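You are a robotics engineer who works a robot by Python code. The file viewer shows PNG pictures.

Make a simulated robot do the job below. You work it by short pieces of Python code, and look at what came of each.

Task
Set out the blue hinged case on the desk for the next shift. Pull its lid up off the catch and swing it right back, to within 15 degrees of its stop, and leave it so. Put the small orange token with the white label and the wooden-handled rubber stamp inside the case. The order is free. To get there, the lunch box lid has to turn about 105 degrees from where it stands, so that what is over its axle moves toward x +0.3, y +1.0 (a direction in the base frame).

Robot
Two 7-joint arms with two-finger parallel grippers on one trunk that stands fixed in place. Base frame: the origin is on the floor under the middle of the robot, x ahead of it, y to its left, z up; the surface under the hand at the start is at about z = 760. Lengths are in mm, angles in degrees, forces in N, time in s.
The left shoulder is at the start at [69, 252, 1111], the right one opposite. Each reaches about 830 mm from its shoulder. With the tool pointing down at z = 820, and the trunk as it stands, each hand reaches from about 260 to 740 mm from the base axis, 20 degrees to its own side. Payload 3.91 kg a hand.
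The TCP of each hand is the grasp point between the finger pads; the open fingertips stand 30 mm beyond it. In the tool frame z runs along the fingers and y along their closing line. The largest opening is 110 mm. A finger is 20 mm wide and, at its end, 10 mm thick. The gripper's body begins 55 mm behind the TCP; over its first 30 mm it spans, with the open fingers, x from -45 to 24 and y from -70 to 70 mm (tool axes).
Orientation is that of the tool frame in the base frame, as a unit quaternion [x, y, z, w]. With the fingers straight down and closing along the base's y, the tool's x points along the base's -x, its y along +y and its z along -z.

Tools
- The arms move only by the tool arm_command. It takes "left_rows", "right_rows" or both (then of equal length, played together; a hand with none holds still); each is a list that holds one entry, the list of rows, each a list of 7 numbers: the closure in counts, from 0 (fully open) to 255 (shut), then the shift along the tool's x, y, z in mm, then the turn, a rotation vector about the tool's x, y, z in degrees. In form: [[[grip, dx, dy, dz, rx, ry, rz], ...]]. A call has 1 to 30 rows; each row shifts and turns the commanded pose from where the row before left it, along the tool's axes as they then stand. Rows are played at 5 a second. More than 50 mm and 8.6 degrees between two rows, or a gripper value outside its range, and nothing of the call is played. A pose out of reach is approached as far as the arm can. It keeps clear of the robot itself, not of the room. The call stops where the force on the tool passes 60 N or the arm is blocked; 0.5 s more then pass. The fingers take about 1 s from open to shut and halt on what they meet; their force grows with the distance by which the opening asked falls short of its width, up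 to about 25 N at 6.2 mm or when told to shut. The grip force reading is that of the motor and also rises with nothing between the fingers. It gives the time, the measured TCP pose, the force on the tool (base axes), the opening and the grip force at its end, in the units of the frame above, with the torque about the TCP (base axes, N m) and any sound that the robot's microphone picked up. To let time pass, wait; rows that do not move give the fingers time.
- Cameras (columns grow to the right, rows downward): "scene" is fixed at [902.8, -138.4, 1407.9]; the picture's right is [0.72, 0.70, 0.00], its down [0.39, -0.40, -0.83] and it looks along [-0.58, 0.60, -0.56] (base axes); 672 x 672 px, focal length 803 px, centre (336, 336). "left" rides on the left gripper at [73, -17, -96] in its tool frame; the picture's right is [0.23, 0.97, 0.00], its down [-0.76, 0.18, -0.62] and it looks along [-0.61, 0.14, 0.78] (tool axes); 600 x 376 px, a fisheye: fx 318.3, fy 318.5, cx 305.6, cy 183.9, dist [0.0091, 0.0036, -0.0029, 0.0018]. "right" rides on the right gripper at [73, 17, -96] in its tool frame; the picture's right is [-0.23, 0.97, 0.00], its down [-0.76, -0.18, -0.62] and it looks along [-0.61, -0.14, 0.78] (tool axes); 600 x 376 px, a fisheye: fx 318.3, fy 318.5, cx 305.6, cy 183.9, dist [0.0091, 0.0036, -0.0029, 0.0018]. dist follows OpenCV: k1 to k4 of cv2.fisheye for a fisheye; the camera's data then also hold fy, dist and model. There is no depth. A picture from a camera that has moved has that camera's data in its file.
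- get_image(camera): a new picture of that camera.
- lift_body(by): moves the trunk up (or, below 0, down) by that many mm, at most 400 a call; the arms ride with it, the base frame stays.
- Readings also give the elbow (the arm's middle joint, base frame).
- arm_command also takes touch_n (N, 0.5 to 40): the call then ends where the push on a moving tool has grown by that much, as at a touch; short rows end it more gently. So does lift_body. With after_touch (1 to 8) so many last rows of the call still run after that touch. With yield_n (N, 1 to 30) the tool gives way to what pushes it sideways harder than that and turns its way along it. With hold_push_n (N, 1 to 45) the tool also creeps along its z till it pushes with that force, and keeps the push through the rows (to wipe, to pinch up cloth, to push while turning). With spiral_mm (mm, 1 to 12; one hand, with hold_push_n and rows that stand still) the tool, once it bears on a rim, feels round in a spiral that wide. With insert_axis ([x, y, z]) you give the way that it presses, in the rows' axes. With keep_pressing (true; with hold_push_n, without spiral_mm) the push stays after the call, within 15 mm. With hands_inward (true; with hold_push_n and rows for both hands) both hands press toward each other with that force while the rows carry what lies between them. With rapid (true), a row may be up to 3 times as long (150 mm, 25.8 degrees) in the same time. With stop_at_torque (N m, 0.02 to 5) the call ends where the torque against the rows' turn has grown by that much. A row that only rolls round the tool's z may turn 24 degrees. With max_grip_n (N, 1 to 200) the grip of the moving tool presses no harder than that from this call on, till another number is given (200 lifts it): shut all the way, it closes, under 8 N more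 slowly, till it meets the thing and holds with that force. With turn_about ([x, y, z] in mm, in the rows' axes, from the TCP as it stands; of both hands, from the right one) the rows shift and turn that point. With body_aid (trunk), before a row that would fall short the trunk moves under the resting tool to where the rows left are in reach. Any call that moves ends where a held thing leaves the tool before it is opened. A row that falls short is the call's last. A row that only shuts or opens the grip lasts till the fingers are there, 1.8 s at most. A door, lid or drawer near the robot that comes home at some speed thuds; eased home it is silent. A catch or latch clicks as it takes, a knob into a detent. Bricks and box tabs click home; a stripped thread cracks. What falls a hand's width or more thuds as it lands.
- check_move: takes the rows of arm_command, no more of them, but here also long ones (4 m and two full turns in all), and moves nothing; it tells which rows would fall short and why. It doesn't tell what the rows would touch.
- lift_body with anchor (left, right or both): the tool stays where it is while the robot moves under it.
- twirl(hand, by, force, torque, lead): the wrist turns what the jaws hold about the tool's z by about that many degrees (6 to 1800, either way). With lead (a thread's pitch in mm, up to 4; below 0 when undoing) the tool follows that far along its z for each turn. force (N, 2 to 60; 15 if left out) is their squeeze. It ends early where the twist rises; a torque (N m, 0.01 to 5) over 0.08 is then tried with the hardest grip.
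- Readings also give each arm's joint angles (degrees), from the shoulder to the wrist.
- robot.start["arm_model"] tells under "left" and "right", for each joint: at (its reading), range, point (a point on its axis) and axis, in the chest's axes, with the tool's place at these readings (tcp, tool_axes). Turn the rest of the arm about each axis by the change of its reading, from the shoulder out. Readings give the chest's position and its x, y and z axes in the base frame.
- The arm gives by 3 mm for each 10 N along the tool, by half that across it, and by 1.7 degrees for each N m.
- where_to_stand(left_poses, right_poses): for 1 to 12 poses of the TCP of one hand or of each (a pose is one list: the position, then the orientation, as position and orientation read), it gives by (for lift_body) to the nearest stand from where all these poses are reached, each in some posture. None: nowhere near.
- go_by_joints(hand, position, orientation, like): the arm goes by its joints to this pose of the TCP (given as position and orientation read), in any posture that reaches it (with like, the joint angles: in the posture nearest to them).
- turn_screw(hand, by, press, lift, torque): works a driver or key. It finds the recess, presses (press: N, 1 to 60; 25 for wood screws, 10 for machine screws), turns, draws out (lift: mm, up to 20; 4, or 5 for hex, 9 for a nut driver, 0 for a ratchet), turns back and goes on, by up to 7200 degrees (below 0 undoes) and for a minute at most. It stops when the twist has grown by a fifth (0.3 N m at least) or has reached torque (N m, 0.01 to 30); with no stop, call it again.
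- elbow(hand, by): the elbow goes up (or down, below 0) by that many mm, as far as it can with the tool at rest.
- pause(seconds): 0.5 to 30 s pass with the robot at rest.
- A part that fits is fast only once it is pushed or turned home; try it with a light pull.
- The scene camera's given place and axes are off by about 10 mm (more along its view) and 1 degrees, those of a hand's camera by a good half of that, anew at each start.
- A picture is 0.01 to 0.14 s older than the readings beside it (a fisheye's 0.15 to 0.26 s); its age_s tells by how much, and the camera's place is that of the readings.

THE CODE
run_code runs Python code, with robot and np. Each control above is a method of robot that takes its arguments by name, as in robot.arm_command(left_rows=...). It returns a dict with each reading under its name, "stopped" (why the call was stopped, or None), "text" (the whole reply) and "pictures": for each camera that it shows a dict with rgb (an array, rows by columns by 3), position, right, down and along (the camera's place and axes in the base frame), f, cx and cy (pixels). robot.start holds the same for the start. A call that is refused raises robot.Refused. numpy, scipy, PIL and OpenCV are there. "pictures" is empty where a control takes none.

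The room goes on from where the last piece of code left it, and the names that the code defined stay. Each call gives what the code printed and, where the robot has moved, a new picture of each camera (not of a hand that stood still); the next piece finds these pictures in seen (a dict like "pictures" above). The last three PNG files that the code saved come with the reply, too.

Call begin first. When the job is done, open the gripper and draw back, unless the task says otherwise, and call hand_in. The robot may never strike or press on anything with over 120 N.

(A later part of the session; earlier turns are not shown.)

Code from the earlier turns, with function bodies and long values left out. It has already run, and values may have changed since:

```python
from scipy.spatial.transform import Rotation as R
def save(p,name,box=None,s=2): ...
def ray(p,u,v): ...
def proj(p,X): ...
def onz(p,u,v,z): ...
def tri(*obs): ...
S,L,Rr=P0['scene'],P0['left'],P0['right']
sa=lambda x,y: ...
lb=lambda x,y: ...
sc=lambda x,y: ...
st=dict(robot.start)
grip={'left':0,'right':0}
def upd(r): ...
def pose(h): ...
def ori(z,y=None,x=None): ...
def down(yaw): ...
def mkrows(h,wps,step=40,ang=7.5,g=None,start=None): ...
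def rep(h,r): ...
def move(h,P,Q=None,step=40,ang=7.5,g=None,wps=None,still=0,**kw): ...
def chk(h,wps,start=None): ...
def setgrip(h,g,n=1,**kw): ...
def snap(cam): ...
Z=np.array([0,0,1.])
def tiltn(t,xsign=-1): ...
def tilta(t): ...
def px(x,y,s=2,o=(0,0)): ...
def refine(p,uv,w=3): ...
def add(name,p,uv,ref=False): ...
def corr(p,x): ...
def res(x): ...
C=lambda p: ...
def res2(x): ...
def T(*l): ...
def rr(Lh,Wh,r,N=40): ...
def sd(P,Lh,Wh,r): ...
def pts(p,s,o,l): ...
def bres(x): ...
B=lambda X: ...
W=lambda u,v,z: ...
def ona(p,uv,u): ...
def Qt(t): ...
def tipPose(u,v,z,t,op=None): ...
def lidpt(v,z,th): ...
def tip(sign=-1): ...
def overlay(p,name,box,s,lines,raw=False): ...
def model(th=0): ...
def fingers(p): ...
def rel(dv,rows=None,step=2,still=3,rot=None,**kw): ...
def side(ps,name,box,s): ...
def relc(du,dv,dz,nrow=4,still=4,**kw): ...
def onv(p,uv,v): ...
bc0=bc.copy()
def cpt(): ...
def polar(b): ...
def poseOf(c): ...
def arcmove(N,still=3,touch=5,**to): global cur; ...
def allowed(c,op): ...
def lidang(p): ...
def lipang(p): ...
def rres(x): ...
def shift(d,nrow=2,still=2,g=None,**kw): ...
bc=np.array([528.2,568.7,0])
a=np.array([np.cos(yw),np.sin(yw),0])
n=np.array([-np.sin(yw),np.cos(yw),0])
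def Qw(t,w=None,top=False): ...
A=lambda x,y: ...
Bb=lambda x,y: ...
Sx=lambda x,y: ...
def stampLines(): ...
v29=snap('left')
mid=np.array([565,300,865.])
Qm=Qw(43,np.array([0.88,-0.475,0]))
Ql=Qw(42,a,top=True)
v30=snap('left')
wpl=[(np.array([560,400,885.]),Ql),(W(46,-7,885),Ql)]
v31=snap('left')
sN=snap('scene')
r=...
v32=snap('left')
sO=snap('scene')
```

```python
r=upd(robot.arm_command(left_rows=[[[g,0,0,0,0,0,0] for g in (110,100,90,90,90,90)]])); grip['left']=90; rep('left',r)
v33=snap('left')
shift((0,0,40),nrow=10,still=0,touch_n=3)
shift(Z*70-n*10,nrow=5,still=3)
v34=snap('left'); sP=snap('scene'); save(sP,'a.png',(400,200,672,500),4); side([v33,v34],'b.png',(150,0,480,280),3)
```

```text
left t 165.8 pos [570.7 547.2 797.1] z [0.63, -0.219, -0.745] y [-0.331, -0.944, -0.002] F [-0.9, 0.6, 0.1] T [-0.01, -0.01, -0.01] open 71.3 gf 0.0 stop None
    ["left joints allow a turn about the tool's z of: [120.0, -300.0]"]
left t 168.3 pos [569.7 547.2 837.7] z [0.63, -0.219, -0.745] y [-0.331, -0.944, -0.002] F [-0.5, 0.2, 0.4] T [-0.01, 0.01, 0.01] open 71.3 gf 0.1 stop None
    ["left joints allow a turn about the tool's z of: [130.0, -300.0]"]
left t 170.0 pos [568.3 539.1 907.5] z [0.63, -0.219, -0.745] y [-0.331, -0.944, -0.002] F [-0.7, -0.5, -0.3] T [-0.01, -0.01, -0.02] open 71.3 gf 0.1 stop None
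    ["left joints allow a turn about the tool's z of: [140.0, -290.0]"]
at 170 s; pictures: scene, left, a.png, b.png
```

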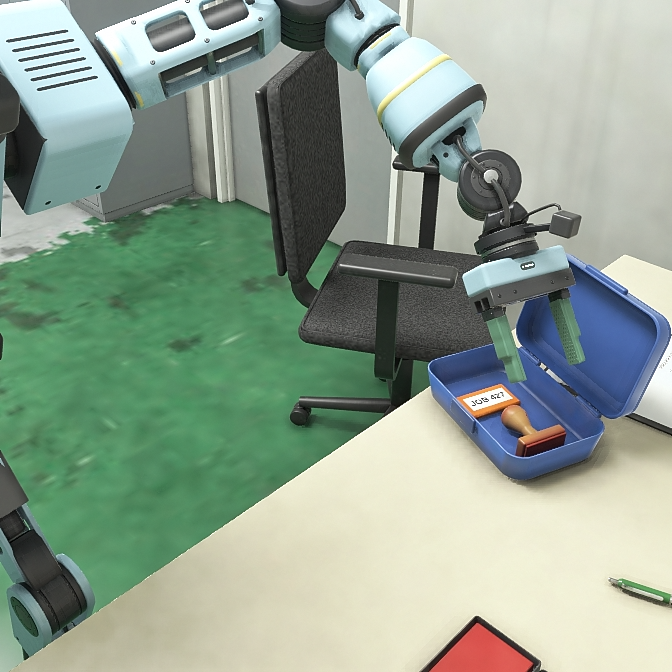

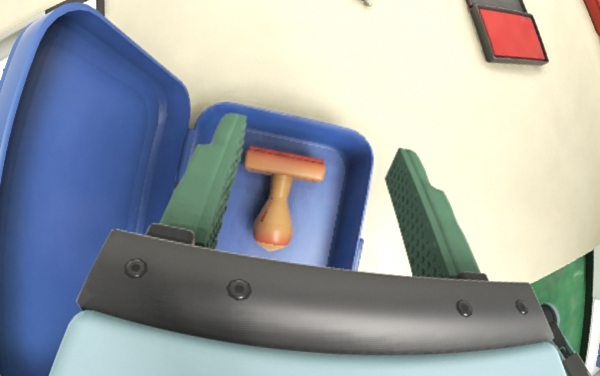

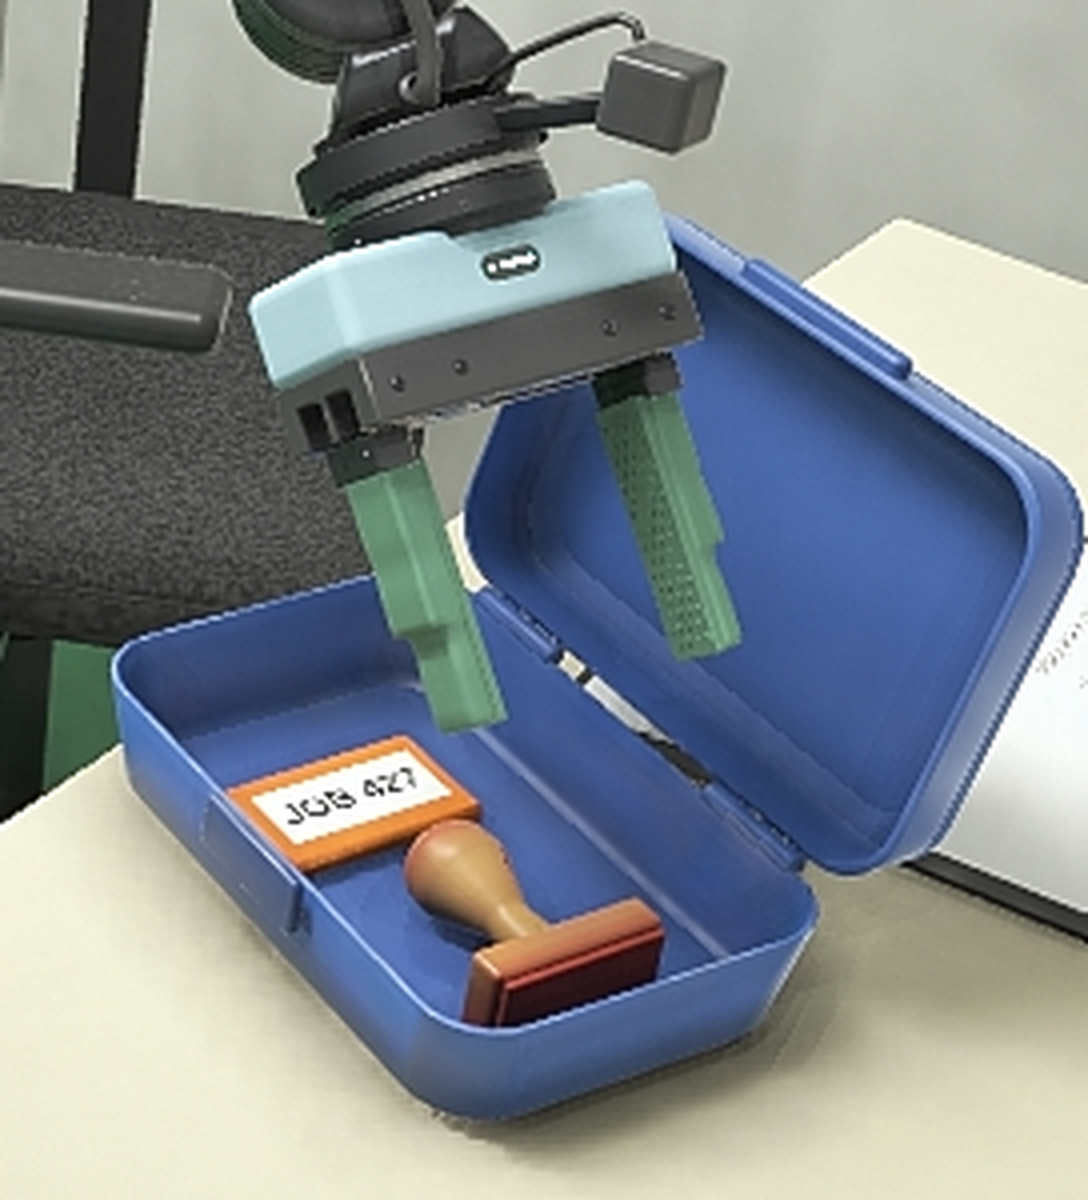

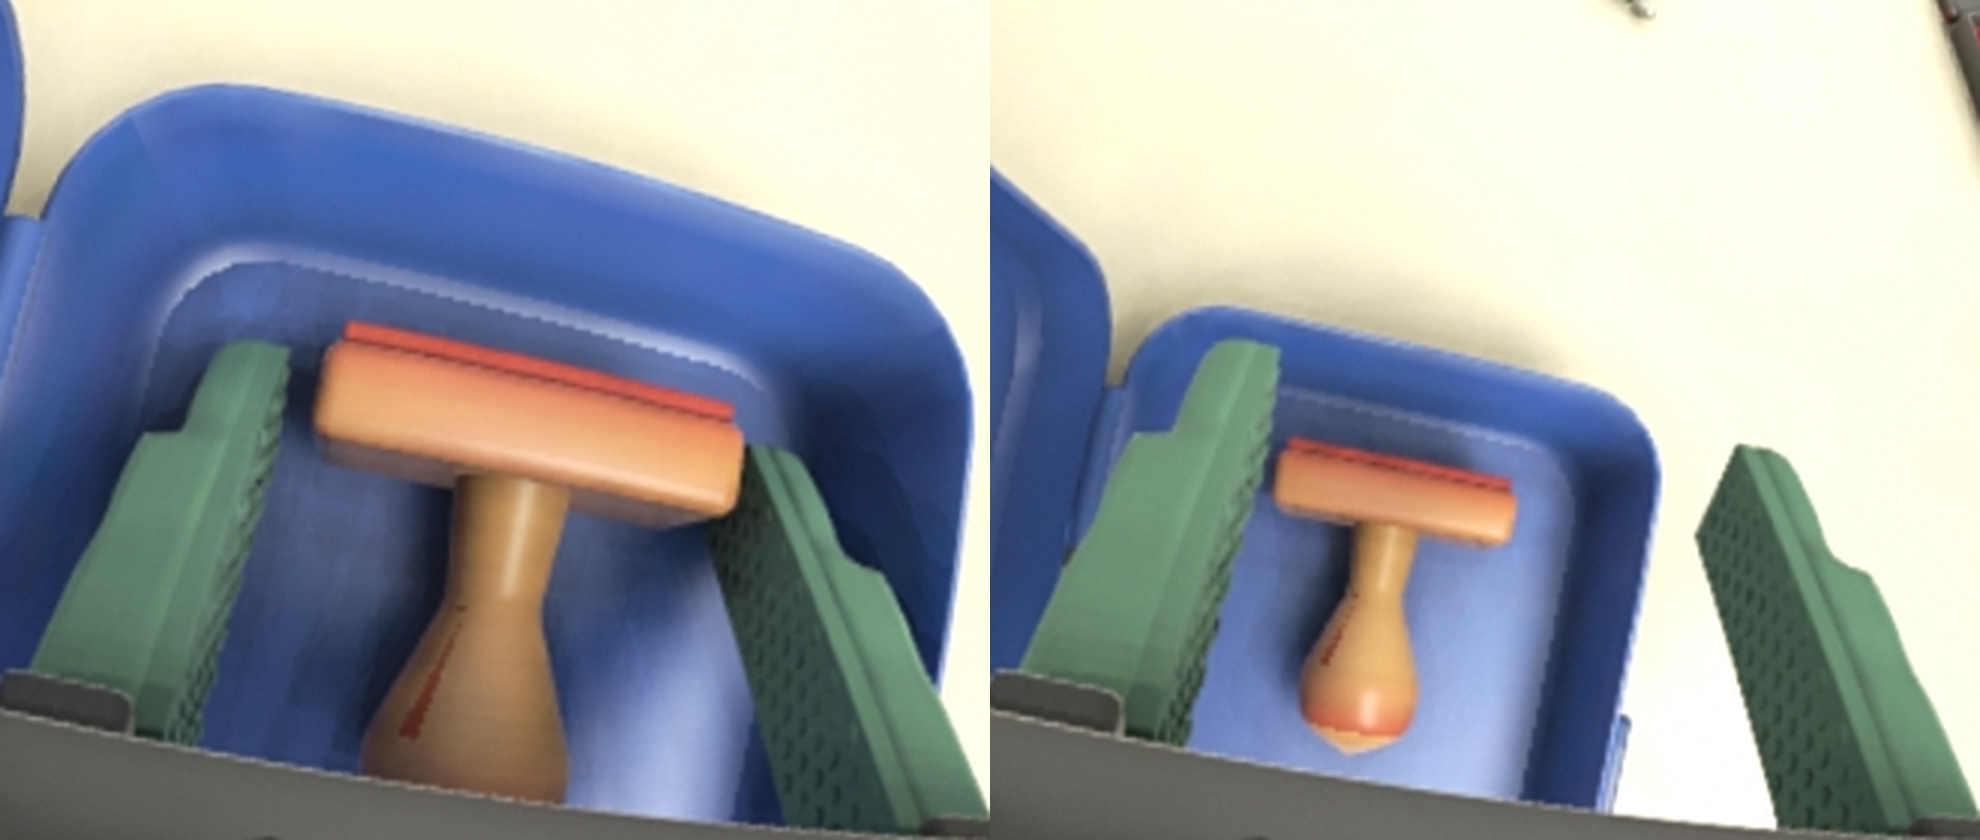

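```python
p,q=pose('left')
wp=[(p-n*70+Z*60-a*30,q),(np.array([470,380,1020.]),q)]
chk('left',wp)
move('left',None,wps=wp,step=20,still=1)
setgrip('left',0,n=3,max_grip_n=200)
upd(robot.pause(seconds=4))
sQ=snap('scene'); print(lidang(sQ))
for xy,u in [((905,368),34),((748,265),-34)]:
    b=ona(sQ,px(*xy,4,(400,200)),u); d=b[1:]-np.array([72,802.5]); print(b,np.hypot(*d),np.degrees(np.arctan2(d[1],-d[0]))-3.5)
print('case shift',np.linalg.norm(bc-bc0))
side([S,sQ],'a.png',(250,220,672,672),2)
```

```text
every row is in reach
left t 173.0 pos [ 467.   379.9 1019.8] z [0.63, -0.219, -0.745] y [-0.329, -0.944, -0.001] F [1.5, 0.0, -0.1] T [0.01, -0.04, 0.01] open 71.3 gf 0.0 stop None
    ["left joints allow a turn about the tool's z of: [190.0, -290.0]"]
left t 174.1 pos [ 466.9  379.8 1019.8] z [0.63, -0.219, -0.745] y [-0.329, -0.944, -0.001] F [0.2, 0.0, -0.1] T [-0.05, 0.04, 0.01] open 109.8 gf 0.0 stop None
    ["left joints allow a turn about the tool's z of: [190.0, -290.0]"]
[669, 663, 653, 637, 629]
[ 34.   114.81 938.36] 142.44283801773824 103.98905260965773
[-34.   114.97 938.22] 142.35435954282616 104.0677514265125
case shift 20.74181229127744
at 178 s; pictures: scene, left, a.png
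```

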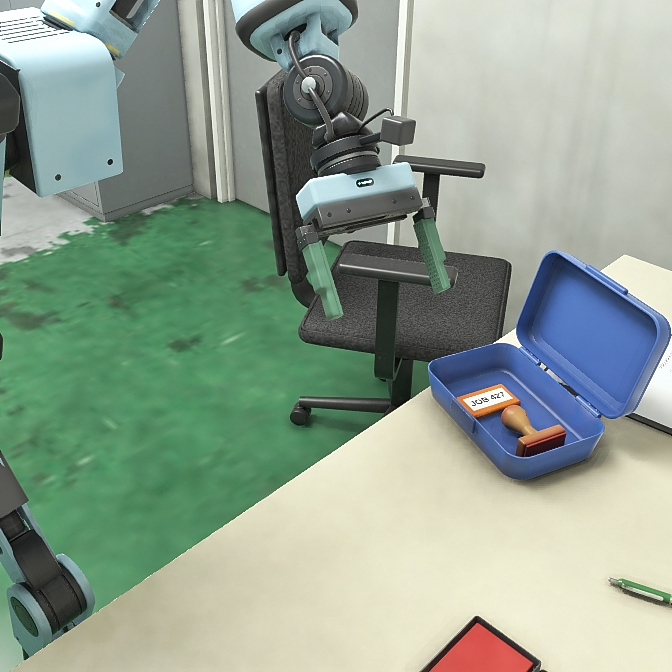

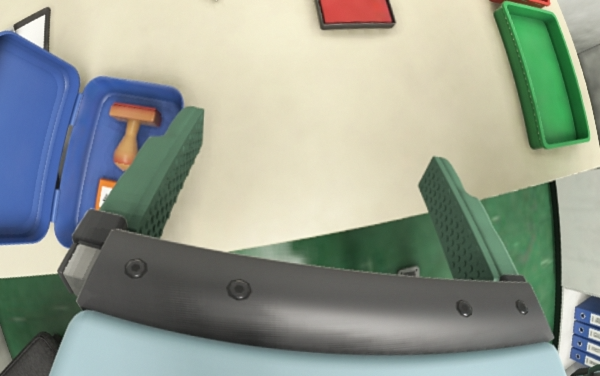

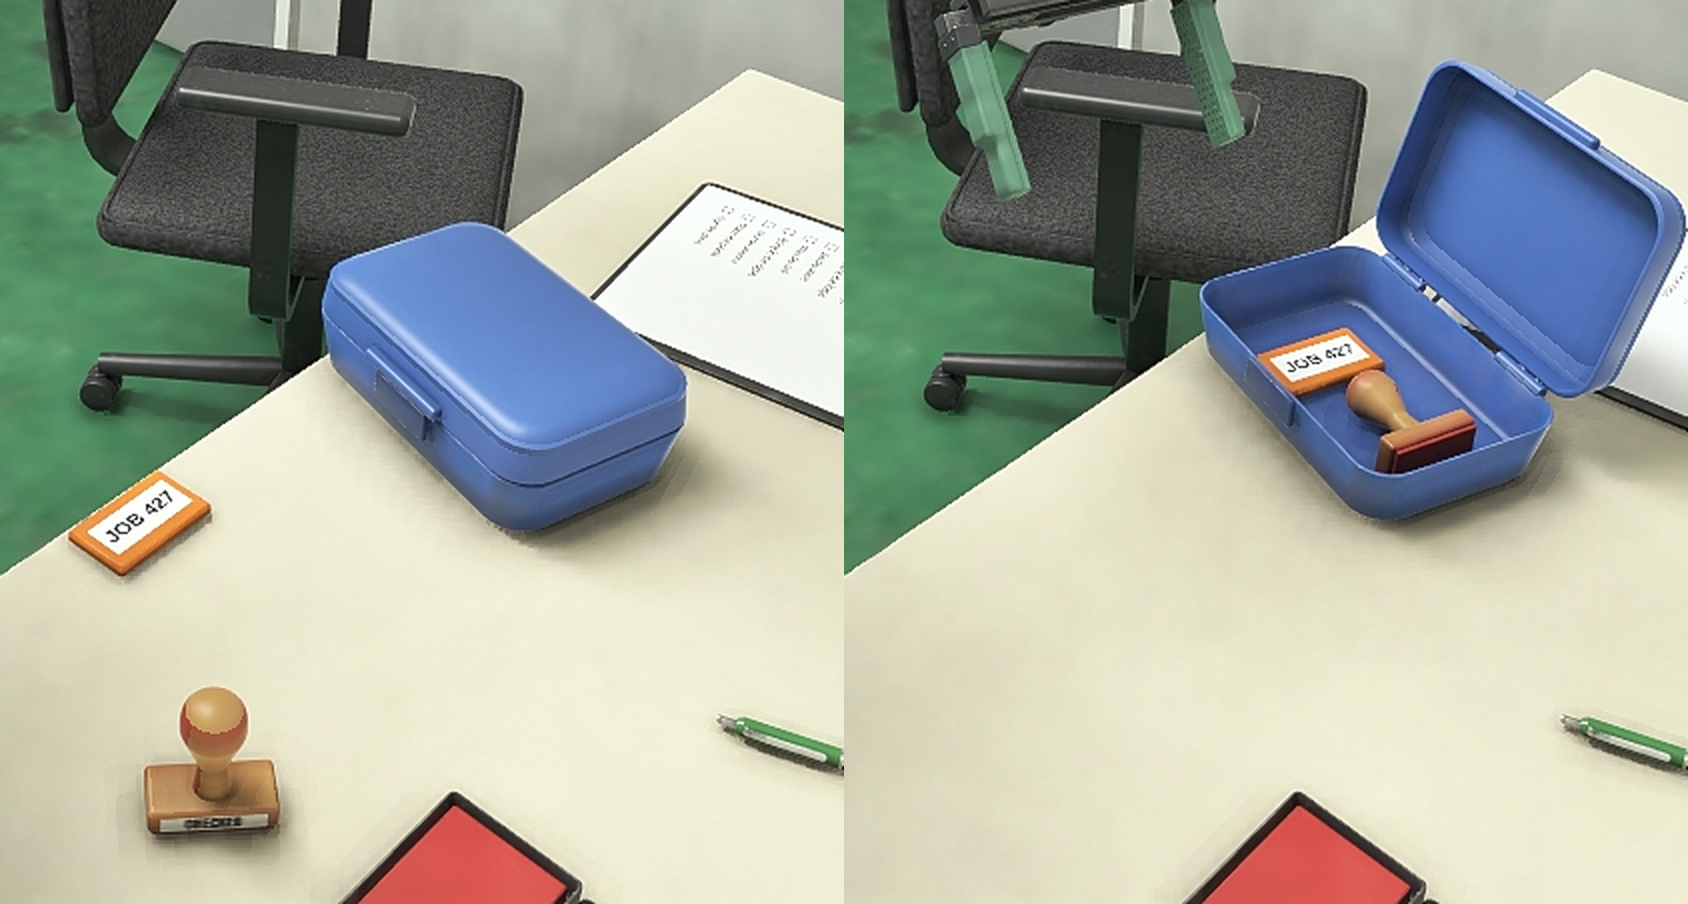

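Request:
hand_in()

```text
Handed in.
```

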